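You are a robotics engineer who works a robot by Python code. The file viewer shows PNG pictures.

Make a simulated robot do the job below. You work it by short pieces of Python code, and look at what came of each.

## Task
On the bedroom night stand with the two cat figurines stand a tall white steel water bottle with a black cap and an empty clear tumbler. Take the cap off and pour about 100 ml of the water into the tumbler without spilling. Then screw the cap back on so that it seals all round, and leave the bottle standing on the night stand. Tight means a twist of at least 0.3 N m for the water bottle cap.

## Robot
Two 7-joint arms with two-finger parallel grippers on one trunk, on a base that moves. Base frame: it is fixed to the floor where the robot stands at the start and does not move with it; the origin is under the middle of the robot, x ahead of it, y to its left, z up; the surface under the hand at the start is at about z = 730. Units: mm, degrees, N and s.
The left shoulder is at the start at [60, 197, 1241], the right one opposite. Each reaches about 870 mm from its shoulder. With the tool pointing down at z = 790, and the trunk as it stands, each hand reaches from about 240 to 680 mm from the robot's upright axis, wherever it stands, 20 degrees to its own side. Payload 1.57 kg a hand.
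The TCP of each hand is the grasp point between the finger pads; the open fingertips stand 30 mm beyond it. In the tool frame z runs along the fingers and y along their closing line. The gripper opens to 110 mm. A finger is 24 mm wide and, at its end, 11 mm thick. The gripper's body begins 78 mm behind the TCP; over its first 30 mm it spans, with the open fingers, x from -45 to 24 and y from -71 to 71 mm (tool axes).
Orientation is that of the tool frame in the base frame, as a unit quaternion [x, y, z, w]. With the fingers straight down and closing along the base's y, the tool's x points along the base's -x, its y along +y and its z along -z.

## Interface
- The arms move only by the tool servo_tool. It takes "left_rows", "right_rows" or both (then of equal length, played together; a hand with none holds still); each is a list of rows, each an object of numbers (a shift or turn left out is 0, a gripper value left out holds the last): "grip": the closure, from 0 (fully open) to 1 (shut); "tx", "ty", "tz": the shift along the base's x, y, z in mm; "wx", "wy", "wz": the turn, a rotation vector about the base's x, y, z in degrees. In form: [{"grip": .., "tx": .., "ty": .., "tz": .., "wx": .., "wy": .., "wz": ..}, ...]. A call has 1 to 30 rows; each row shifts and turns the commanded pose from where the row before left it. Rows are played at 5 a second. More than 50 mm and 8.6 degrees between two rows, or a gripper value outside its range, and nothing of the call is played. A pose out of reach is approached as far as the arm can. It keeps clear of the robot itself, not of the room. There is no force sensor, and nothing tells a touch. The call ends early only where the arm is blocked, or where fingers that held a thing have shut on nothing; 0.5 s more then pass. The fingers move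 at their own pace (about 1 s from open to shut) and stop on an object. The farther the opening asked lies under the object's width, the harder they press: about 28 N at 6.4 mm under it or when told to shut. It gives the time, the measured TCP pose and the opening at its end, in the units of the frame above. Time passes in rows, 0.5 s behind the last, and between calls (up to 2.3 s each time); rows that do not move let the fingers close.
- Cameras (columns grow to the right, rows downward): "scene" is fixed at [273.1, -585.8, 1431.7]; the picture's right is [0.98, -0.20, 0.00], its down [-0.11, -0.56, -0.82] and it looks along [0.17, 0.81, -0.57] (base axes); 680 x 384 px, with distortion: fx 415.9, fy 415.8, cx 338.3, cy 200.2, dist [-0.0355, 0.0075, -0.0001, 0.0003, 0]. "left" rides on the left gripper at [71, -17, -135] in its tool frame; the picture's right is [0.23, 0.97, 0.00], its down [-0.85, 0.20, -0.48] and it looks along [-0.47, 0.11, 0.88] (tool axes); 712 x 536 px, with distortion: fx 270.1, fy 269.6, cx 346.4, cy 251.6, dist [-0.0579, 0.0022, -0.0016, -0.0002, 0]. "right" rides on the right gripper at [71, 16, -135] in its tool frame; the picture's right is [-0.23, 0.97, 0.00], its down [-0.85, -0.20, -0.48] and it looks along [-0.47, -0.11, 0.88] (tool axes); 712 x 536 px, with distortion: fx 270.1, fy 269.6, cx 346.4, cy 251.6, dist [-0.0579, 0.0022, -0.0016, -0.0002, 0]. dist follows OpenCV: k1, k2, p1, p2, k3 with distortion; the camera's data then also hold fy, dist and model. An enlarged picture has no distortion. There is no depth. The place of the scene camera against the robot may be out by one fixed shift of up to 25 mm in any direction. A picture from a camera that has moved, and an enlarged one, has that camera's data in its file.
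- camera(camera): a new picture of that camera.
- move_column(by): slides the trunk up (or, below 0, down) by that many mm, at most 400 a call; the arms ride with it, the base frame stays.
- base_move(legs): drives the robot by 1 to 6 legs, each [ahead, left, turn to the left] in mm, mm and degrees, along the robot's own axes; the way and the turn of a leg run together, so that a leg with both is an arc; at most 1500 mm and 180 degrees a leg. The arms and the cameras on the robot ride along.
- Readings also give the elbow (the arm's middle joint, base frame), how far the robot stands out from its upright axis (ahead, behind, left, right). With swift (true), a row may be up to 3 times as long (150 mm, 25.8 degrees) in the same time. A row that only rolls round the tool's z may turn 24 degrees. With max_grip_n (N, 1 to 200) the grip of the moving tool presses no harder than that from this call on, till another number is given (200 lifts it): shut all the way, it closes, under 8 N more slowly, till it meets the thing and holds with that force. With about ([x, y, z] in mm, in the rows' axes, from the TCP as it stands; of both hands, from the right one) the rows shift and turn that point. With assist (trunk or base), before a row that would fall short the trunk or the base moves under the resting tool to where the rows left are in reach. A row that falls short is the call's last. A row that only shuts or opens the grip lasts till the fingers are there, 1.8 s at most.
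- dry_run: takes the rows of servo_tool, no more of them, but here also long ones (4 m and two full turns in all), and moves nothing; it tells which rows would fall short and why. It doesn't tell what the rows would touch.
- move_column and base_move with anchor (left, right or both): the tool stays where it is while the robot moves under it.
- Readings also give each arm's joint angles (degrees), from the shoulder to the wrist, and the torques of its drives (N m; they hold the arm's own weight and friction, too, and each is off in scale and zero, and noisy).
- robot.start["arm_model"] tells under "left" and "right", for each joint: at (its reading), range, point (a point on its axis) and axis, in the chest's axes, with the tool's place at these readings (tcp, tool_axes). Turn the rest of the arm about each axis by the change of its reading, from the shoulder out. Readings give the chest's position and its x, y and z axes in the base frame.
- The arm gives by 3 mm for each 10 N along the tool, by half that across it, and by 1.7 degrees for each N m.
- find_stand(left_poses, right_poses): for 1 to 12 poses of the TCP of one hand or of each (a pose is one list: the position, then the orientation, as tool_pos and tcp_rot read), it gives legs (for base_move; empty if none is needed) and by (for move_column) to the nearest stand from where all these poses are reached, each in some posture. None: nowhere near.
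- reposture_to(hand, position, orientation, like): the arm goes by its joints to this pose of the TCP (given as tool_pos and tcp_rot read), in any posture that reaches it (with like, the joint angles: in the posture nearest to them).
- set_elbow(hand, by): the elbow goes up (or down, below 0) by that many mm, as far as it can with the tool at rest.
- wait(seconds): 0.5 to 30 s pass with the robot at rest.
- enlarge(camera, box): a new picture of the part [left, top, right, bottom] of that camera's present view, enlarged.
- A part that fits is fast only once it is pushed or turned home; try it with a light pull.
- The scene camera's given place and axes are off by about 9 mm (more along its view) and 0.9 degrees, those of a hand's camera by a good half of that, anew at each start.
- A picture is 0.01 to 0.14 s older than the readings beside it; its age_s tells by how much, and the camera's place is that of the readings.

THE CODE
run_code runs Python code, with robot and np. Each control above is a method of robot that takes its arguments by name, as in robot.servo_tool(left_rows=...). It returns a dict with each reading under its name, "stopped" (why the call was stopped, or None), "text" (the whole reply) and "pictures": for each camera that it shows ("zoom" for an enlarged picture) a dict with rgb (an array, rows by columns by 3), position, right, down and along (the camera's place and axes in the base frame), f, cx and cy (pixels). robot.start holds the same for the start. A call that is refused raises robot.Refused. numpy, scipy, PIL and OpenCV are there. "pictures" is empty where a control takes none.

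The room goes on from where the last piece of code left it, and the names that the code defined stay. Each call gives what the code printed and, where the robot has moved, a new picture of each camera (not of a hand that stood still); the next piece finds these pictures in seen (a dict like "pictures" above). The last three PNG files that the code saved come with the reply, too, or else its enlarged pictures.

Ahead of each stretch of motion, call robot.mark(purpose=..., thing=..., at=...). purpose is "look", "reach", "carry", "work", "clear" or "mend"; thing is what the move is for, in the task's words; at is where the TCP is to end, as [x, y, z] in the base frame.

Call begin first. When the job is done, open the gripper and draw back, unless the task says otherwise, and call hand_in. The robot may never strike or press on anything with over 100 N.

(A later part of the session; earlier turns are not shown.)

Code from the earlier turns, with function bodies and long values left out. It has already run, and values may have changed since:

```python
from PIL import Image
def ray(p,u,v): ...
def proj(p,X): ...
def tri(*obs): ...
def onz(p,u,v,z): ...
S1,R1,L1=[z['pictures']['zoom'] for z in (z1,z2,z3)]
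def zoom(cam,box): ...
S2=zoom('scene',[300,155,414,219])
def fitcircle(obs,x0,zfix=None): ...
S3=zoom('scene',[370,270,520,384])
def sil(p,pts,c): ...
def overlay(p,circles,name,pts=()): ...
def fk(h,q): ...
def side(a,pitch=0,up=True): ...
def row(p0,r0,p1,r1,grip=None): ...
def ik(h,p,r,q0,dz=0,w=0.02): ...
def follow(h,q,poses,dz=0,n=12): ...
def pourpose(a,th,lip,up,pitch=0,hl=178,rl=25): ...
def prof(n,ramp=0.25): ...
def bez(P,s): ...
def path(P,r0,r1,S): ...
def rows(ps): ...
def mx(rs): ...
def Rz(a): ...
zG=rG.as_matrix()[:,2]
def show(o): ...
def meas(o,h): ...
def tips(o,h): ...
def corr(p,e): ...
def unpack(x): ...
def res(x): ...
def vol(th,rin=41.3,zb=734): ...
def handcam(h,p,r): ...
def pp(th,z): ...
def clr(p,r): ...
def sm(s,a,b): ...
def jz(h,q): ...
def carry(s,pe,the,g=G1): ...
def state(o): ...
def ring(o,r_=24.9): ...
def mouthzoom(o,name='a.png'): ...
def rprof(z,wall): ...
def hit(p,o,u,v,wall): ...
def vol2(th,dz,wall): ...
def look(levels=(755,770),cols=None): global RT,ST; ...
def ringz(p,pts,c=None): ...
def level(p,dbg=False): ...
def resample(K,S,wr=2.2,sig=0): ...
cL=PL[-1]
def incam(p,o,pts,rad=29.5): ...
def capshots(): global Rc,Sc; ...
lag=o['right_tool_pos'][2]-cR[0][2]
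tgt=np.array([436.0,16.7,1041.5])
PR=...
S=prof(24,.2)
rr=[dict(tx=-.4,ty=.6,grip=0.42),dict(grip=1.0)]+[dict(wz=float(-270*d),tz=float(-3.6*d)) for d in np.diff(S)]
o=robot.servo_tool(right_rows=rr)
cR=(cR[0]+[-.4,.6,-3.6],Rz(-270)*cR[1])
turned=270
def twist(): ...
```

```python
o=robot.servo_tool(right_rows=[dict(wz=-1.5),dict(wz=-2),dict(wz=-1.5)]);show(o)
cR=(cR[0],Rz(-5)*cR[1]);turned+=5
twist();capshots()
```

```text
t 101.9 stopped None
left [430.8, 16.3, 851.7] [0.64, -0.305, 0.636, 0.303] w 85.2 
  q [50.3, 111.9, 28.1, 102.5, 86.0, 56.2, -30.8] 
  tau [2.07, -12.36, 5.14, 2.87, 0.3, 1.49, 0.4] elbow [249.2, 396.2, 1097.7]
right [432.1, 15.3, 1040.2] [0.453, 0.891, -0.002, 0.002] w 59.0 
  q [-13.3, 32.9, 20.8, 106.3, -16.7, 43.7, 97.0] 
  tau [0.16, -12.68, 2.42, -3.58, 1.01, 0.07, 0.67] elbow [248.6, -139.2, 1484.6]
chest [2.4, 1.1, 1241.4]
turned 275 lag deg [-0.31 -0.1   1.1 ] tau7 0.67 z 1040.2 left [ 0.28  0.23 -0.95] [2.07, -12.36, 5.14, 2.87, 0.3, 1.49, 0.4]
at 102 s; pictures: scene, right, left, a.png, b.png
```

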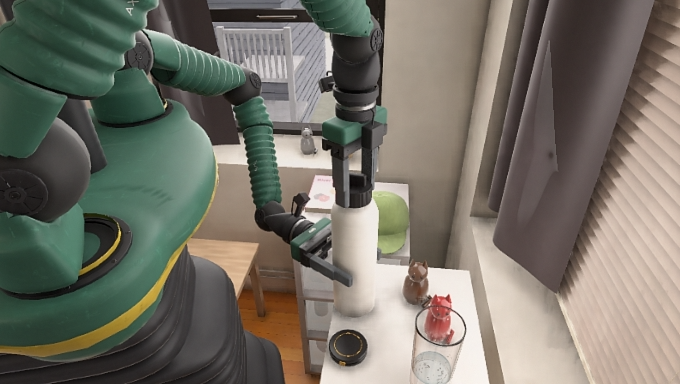

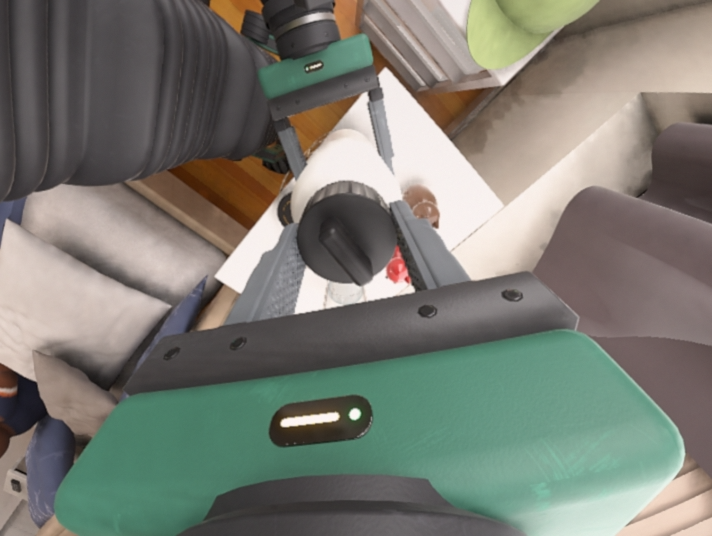

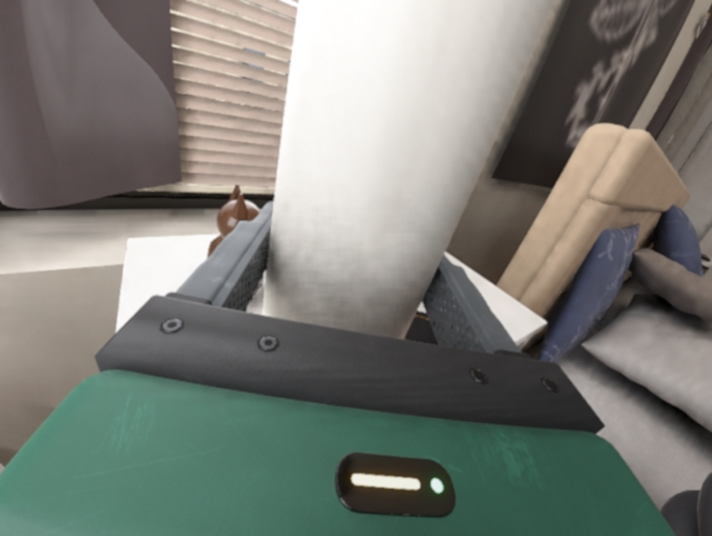

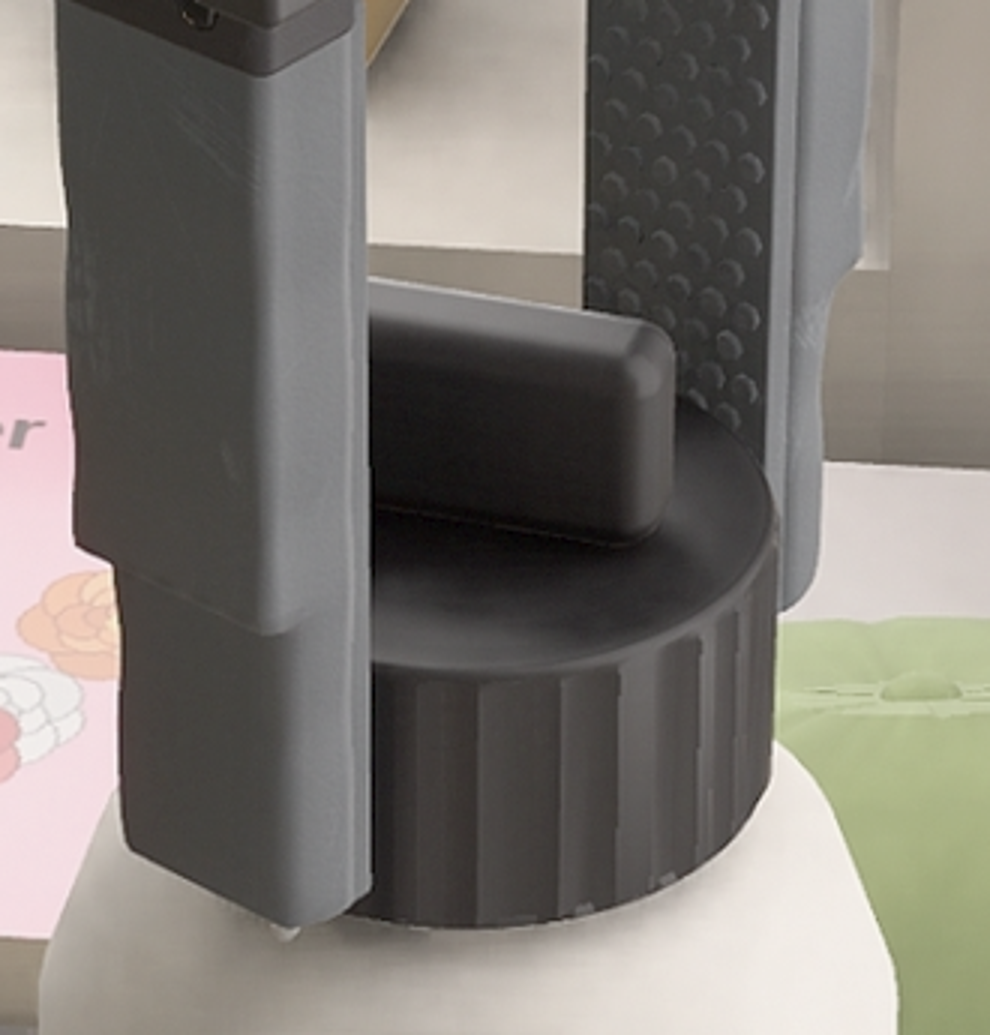

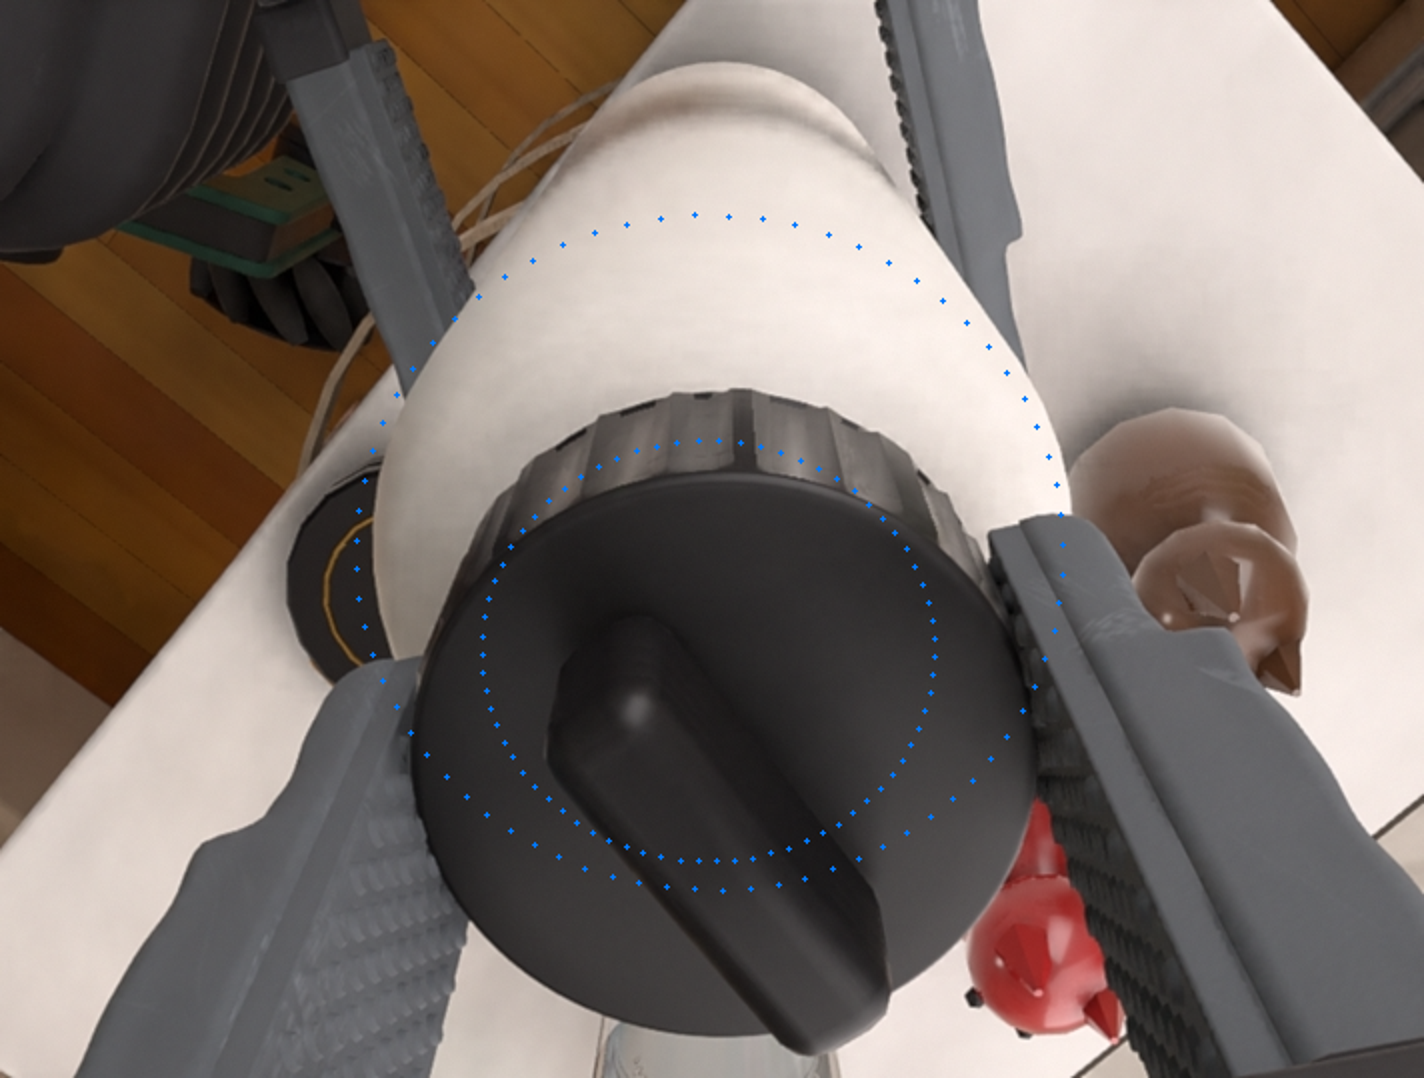

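```python
rr=[dict(wz=float(-24*d)) for d in np.diff(prof(7,.3))]
o=robot.servo_tool(right_rows=rr);show(o)
cR=(cR[0],Rz(-24)*cR[1]);turned+=24
twist();capshots()
```

```text
t 103.7 stopped None
left [433.5, 17.8, 851.0] [0.638, -0.311, 0.634, 0.308] w 85.2 
  q [49.6, 111.2, 28.1, 102.0, 85.0, 56.1, -29.2] 
  tau [2.61, -11.04, 4.68, 4.01, 0.3, 2.18, 0.22] elbow [253.9, 398.1, 1100.5]
right [434.5, 17.2, 1040.4] [0.623, 0.782, -0.001, 0.0] w 58.7 
  q [-16.6, 32.2, 16.7, 106.2, -13.1, 43.3, 117.3] 
  tau [1.41, -12.71, -0.21, -3.75, 0.74, 0.35, 1.28] elbow [242.6, -134.3, 1485.7]
chest [3.2, 1.7, 1239.4]
turned 299 lag deg [-0.09  0.07  1.91] tau7 1.28 z 1040.4 left [ 0.36  0.19 -1.9 ] [2.61, -11.04, 4.68, 4.01, 0.3, 2.18, 0.22]
at 104 s; pictures: scene, right, left, a.png, b.png
```

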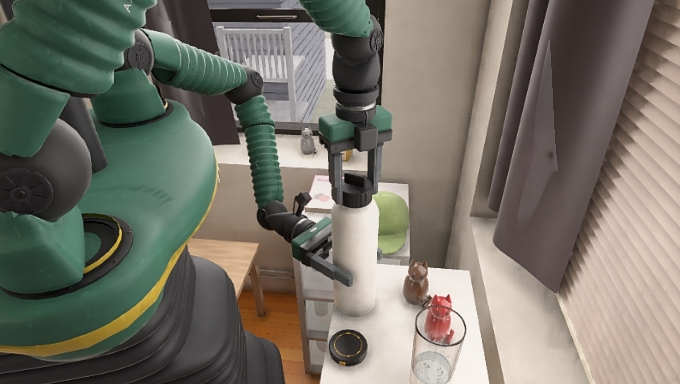

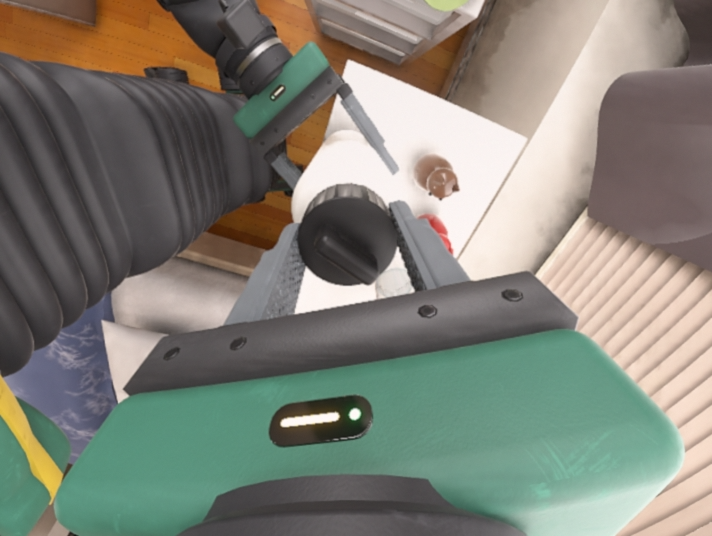

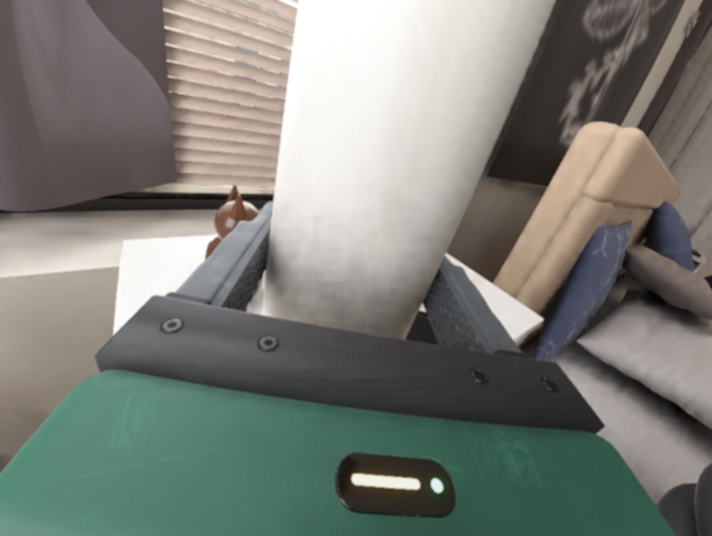

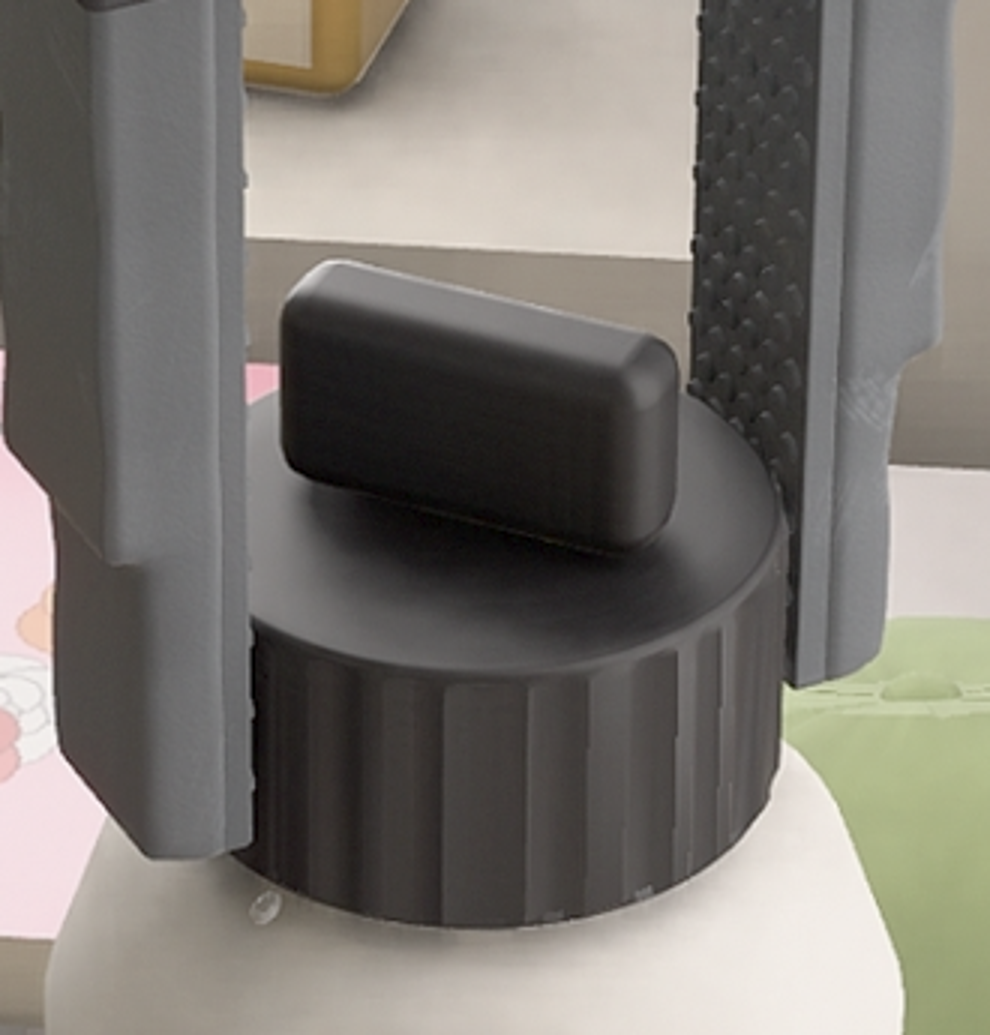

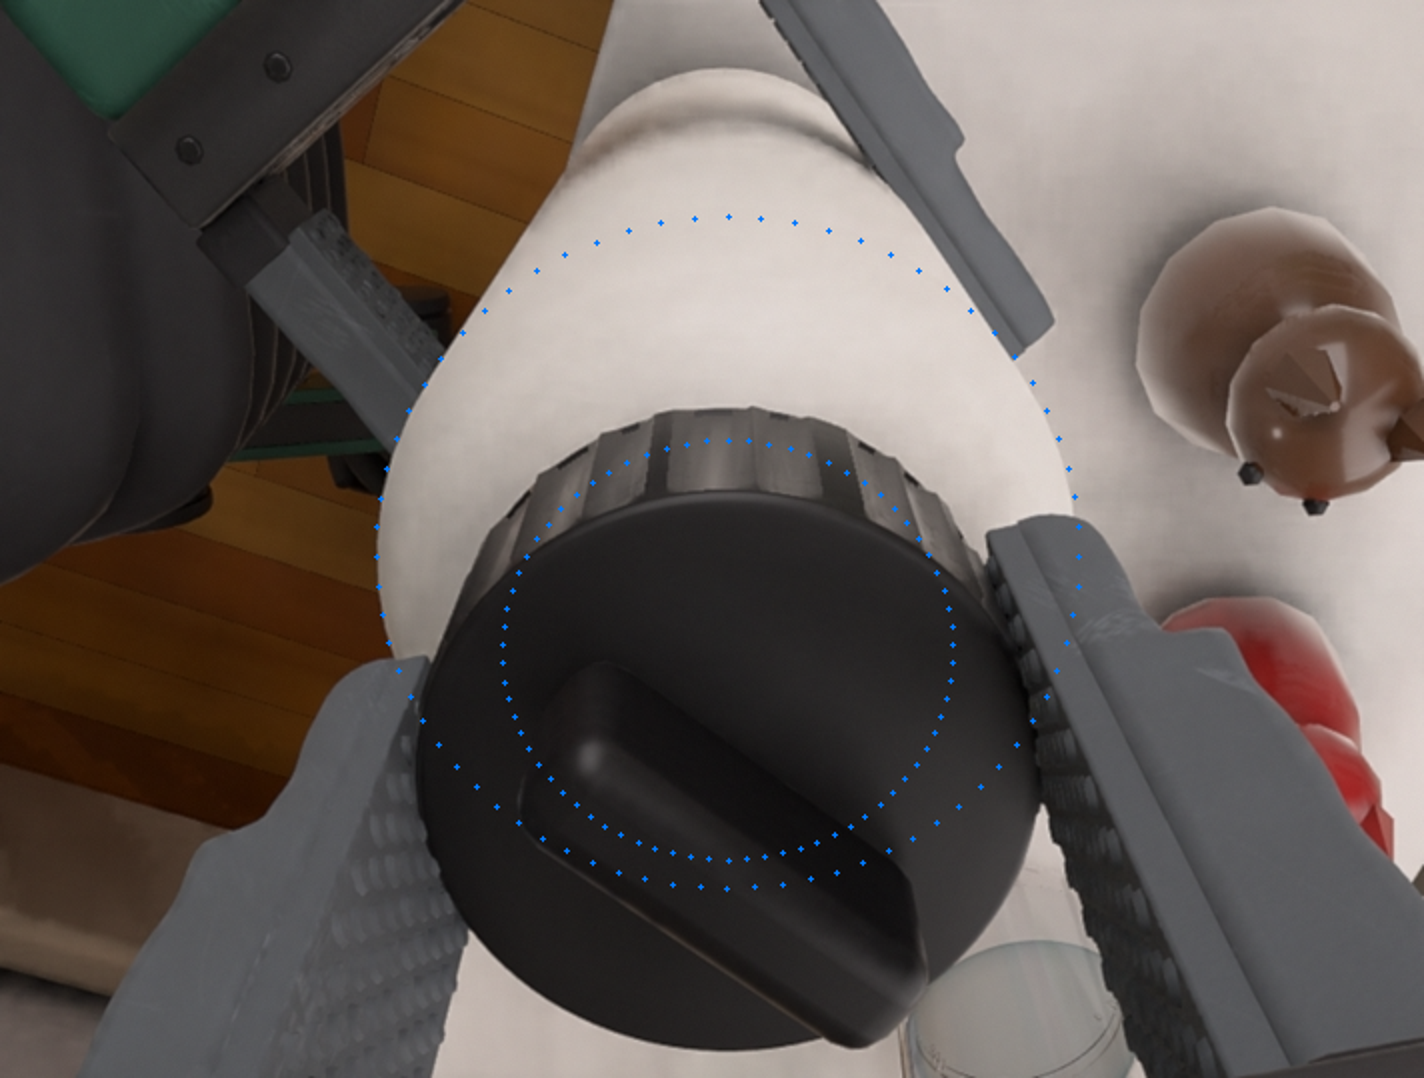

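```python
endL=cL[0]-115*zG+[0,0,20];endR=cR[0]+[0,0,110]
robot.mark(purpose='clear',thing='water bottle and its cap',at=[float(x) for x in endL])
PL=path([cL[0],cL[0]-60*zG,endL],cL[1],cL[1],prof(10,.4));PR=path([cR[0],endR],cR[1],cR[1],prof(10,.4))
lr=[{},{'grip':0.0}]+rows(PL);rr=[{'grip':0.0},{}]+rows(PR)
d=robot.dry_run(left_rows=lr,right_rows=rr);print(d['text'])
if 'every row is in reach' in d['text']:
    o=robot.servo_tool(left_rows=lr,right_rows=rr);show(o);cL=PL[-1];cR=PR[-1]
Sf=zoom('scene',[290,150,480,384]);Sg=zoom('scene',[300,155,414,219]);Sh=zoom('scene',[370,270,520,384])
Image.fromarray(np.hstack([S1['rgb'],Sf['rgb']])).save('a.png')
Image.fromarray(np.hstack([S2['rgb'],Sg['rgb']])).save('b.png')
Image.fromarray(np.hstack([S3['rgb'],Sh['rgb']])).save('c.png')
```

```text
every row is in reach
t 107.7 stopped None
left [361.3, 104.5, 869.6] [0.641, -0.3, 0.64, 0.299] w 110.1 
  q [61.5, 103.0, 14.1, 111.9, 76.0, 65.1, -29.3] 
  tau [0.52, -10.93, 2.41, 4.62, -0.47, 1.05, 0.16] elbow [207.5, 450.8, 1135.9]
right [433.2, 17.6, 1148.6] [0.636, 0.772, -0.003, 0.001] w 110.3 
  q [-15.4, 21.6, 17.9, 99.5, -7.6, 60.2, 115.0] 
  tau [0.07, -11.94, 1.12, -5.97, 0.05, 0.04, 0.06] elbow [197.3, -148.2, 1518.4]
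chest [1.3, 2.5, 1240.1]
at 108 s; pictures: scene, right, left, a.png, b.png, c.png
```

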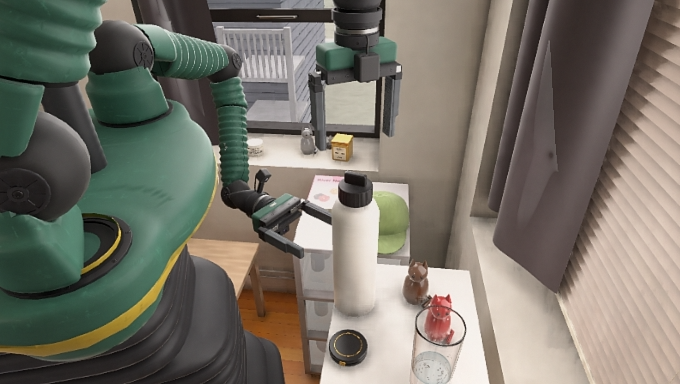

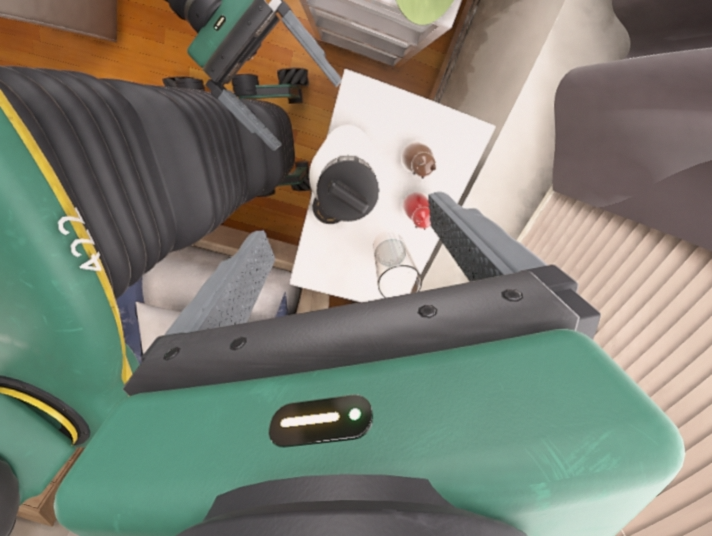

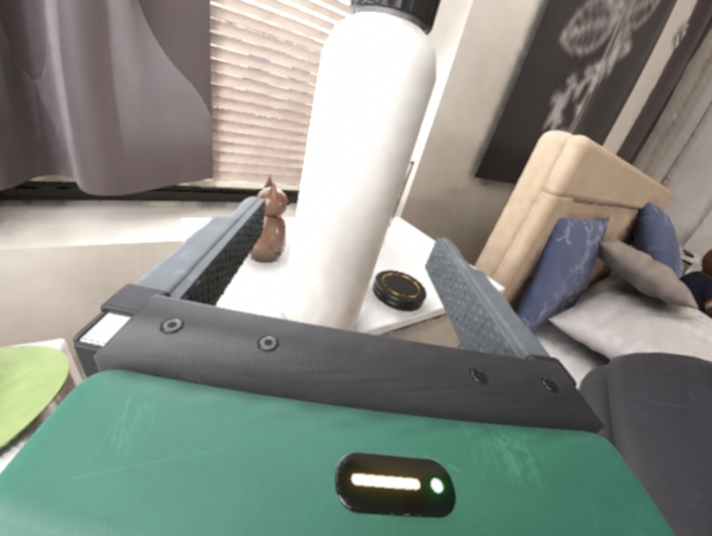

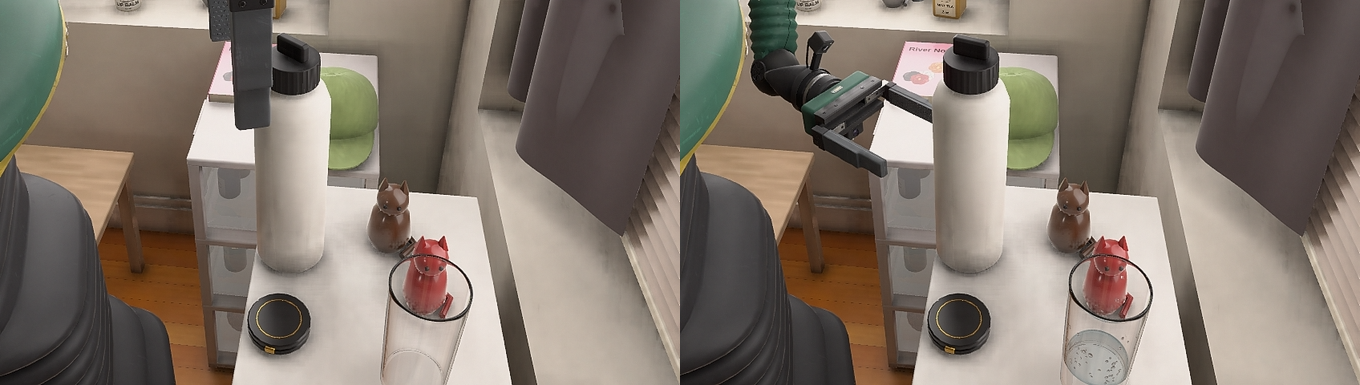

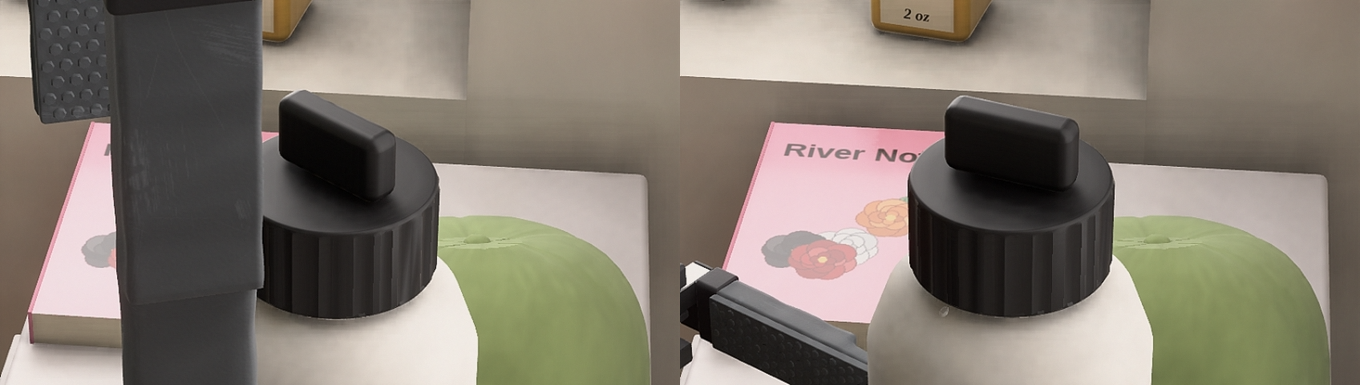

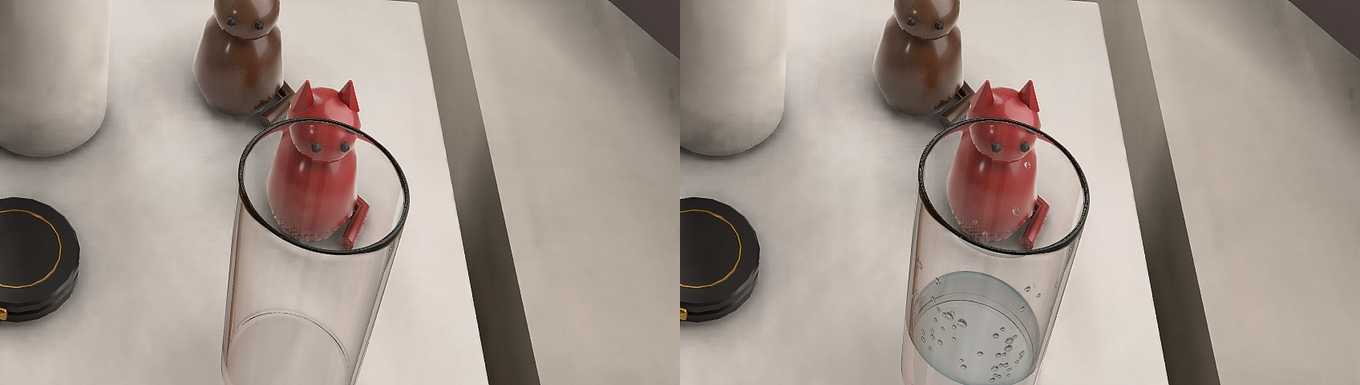

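Request:
hand_in()

```text
Handed in.
```

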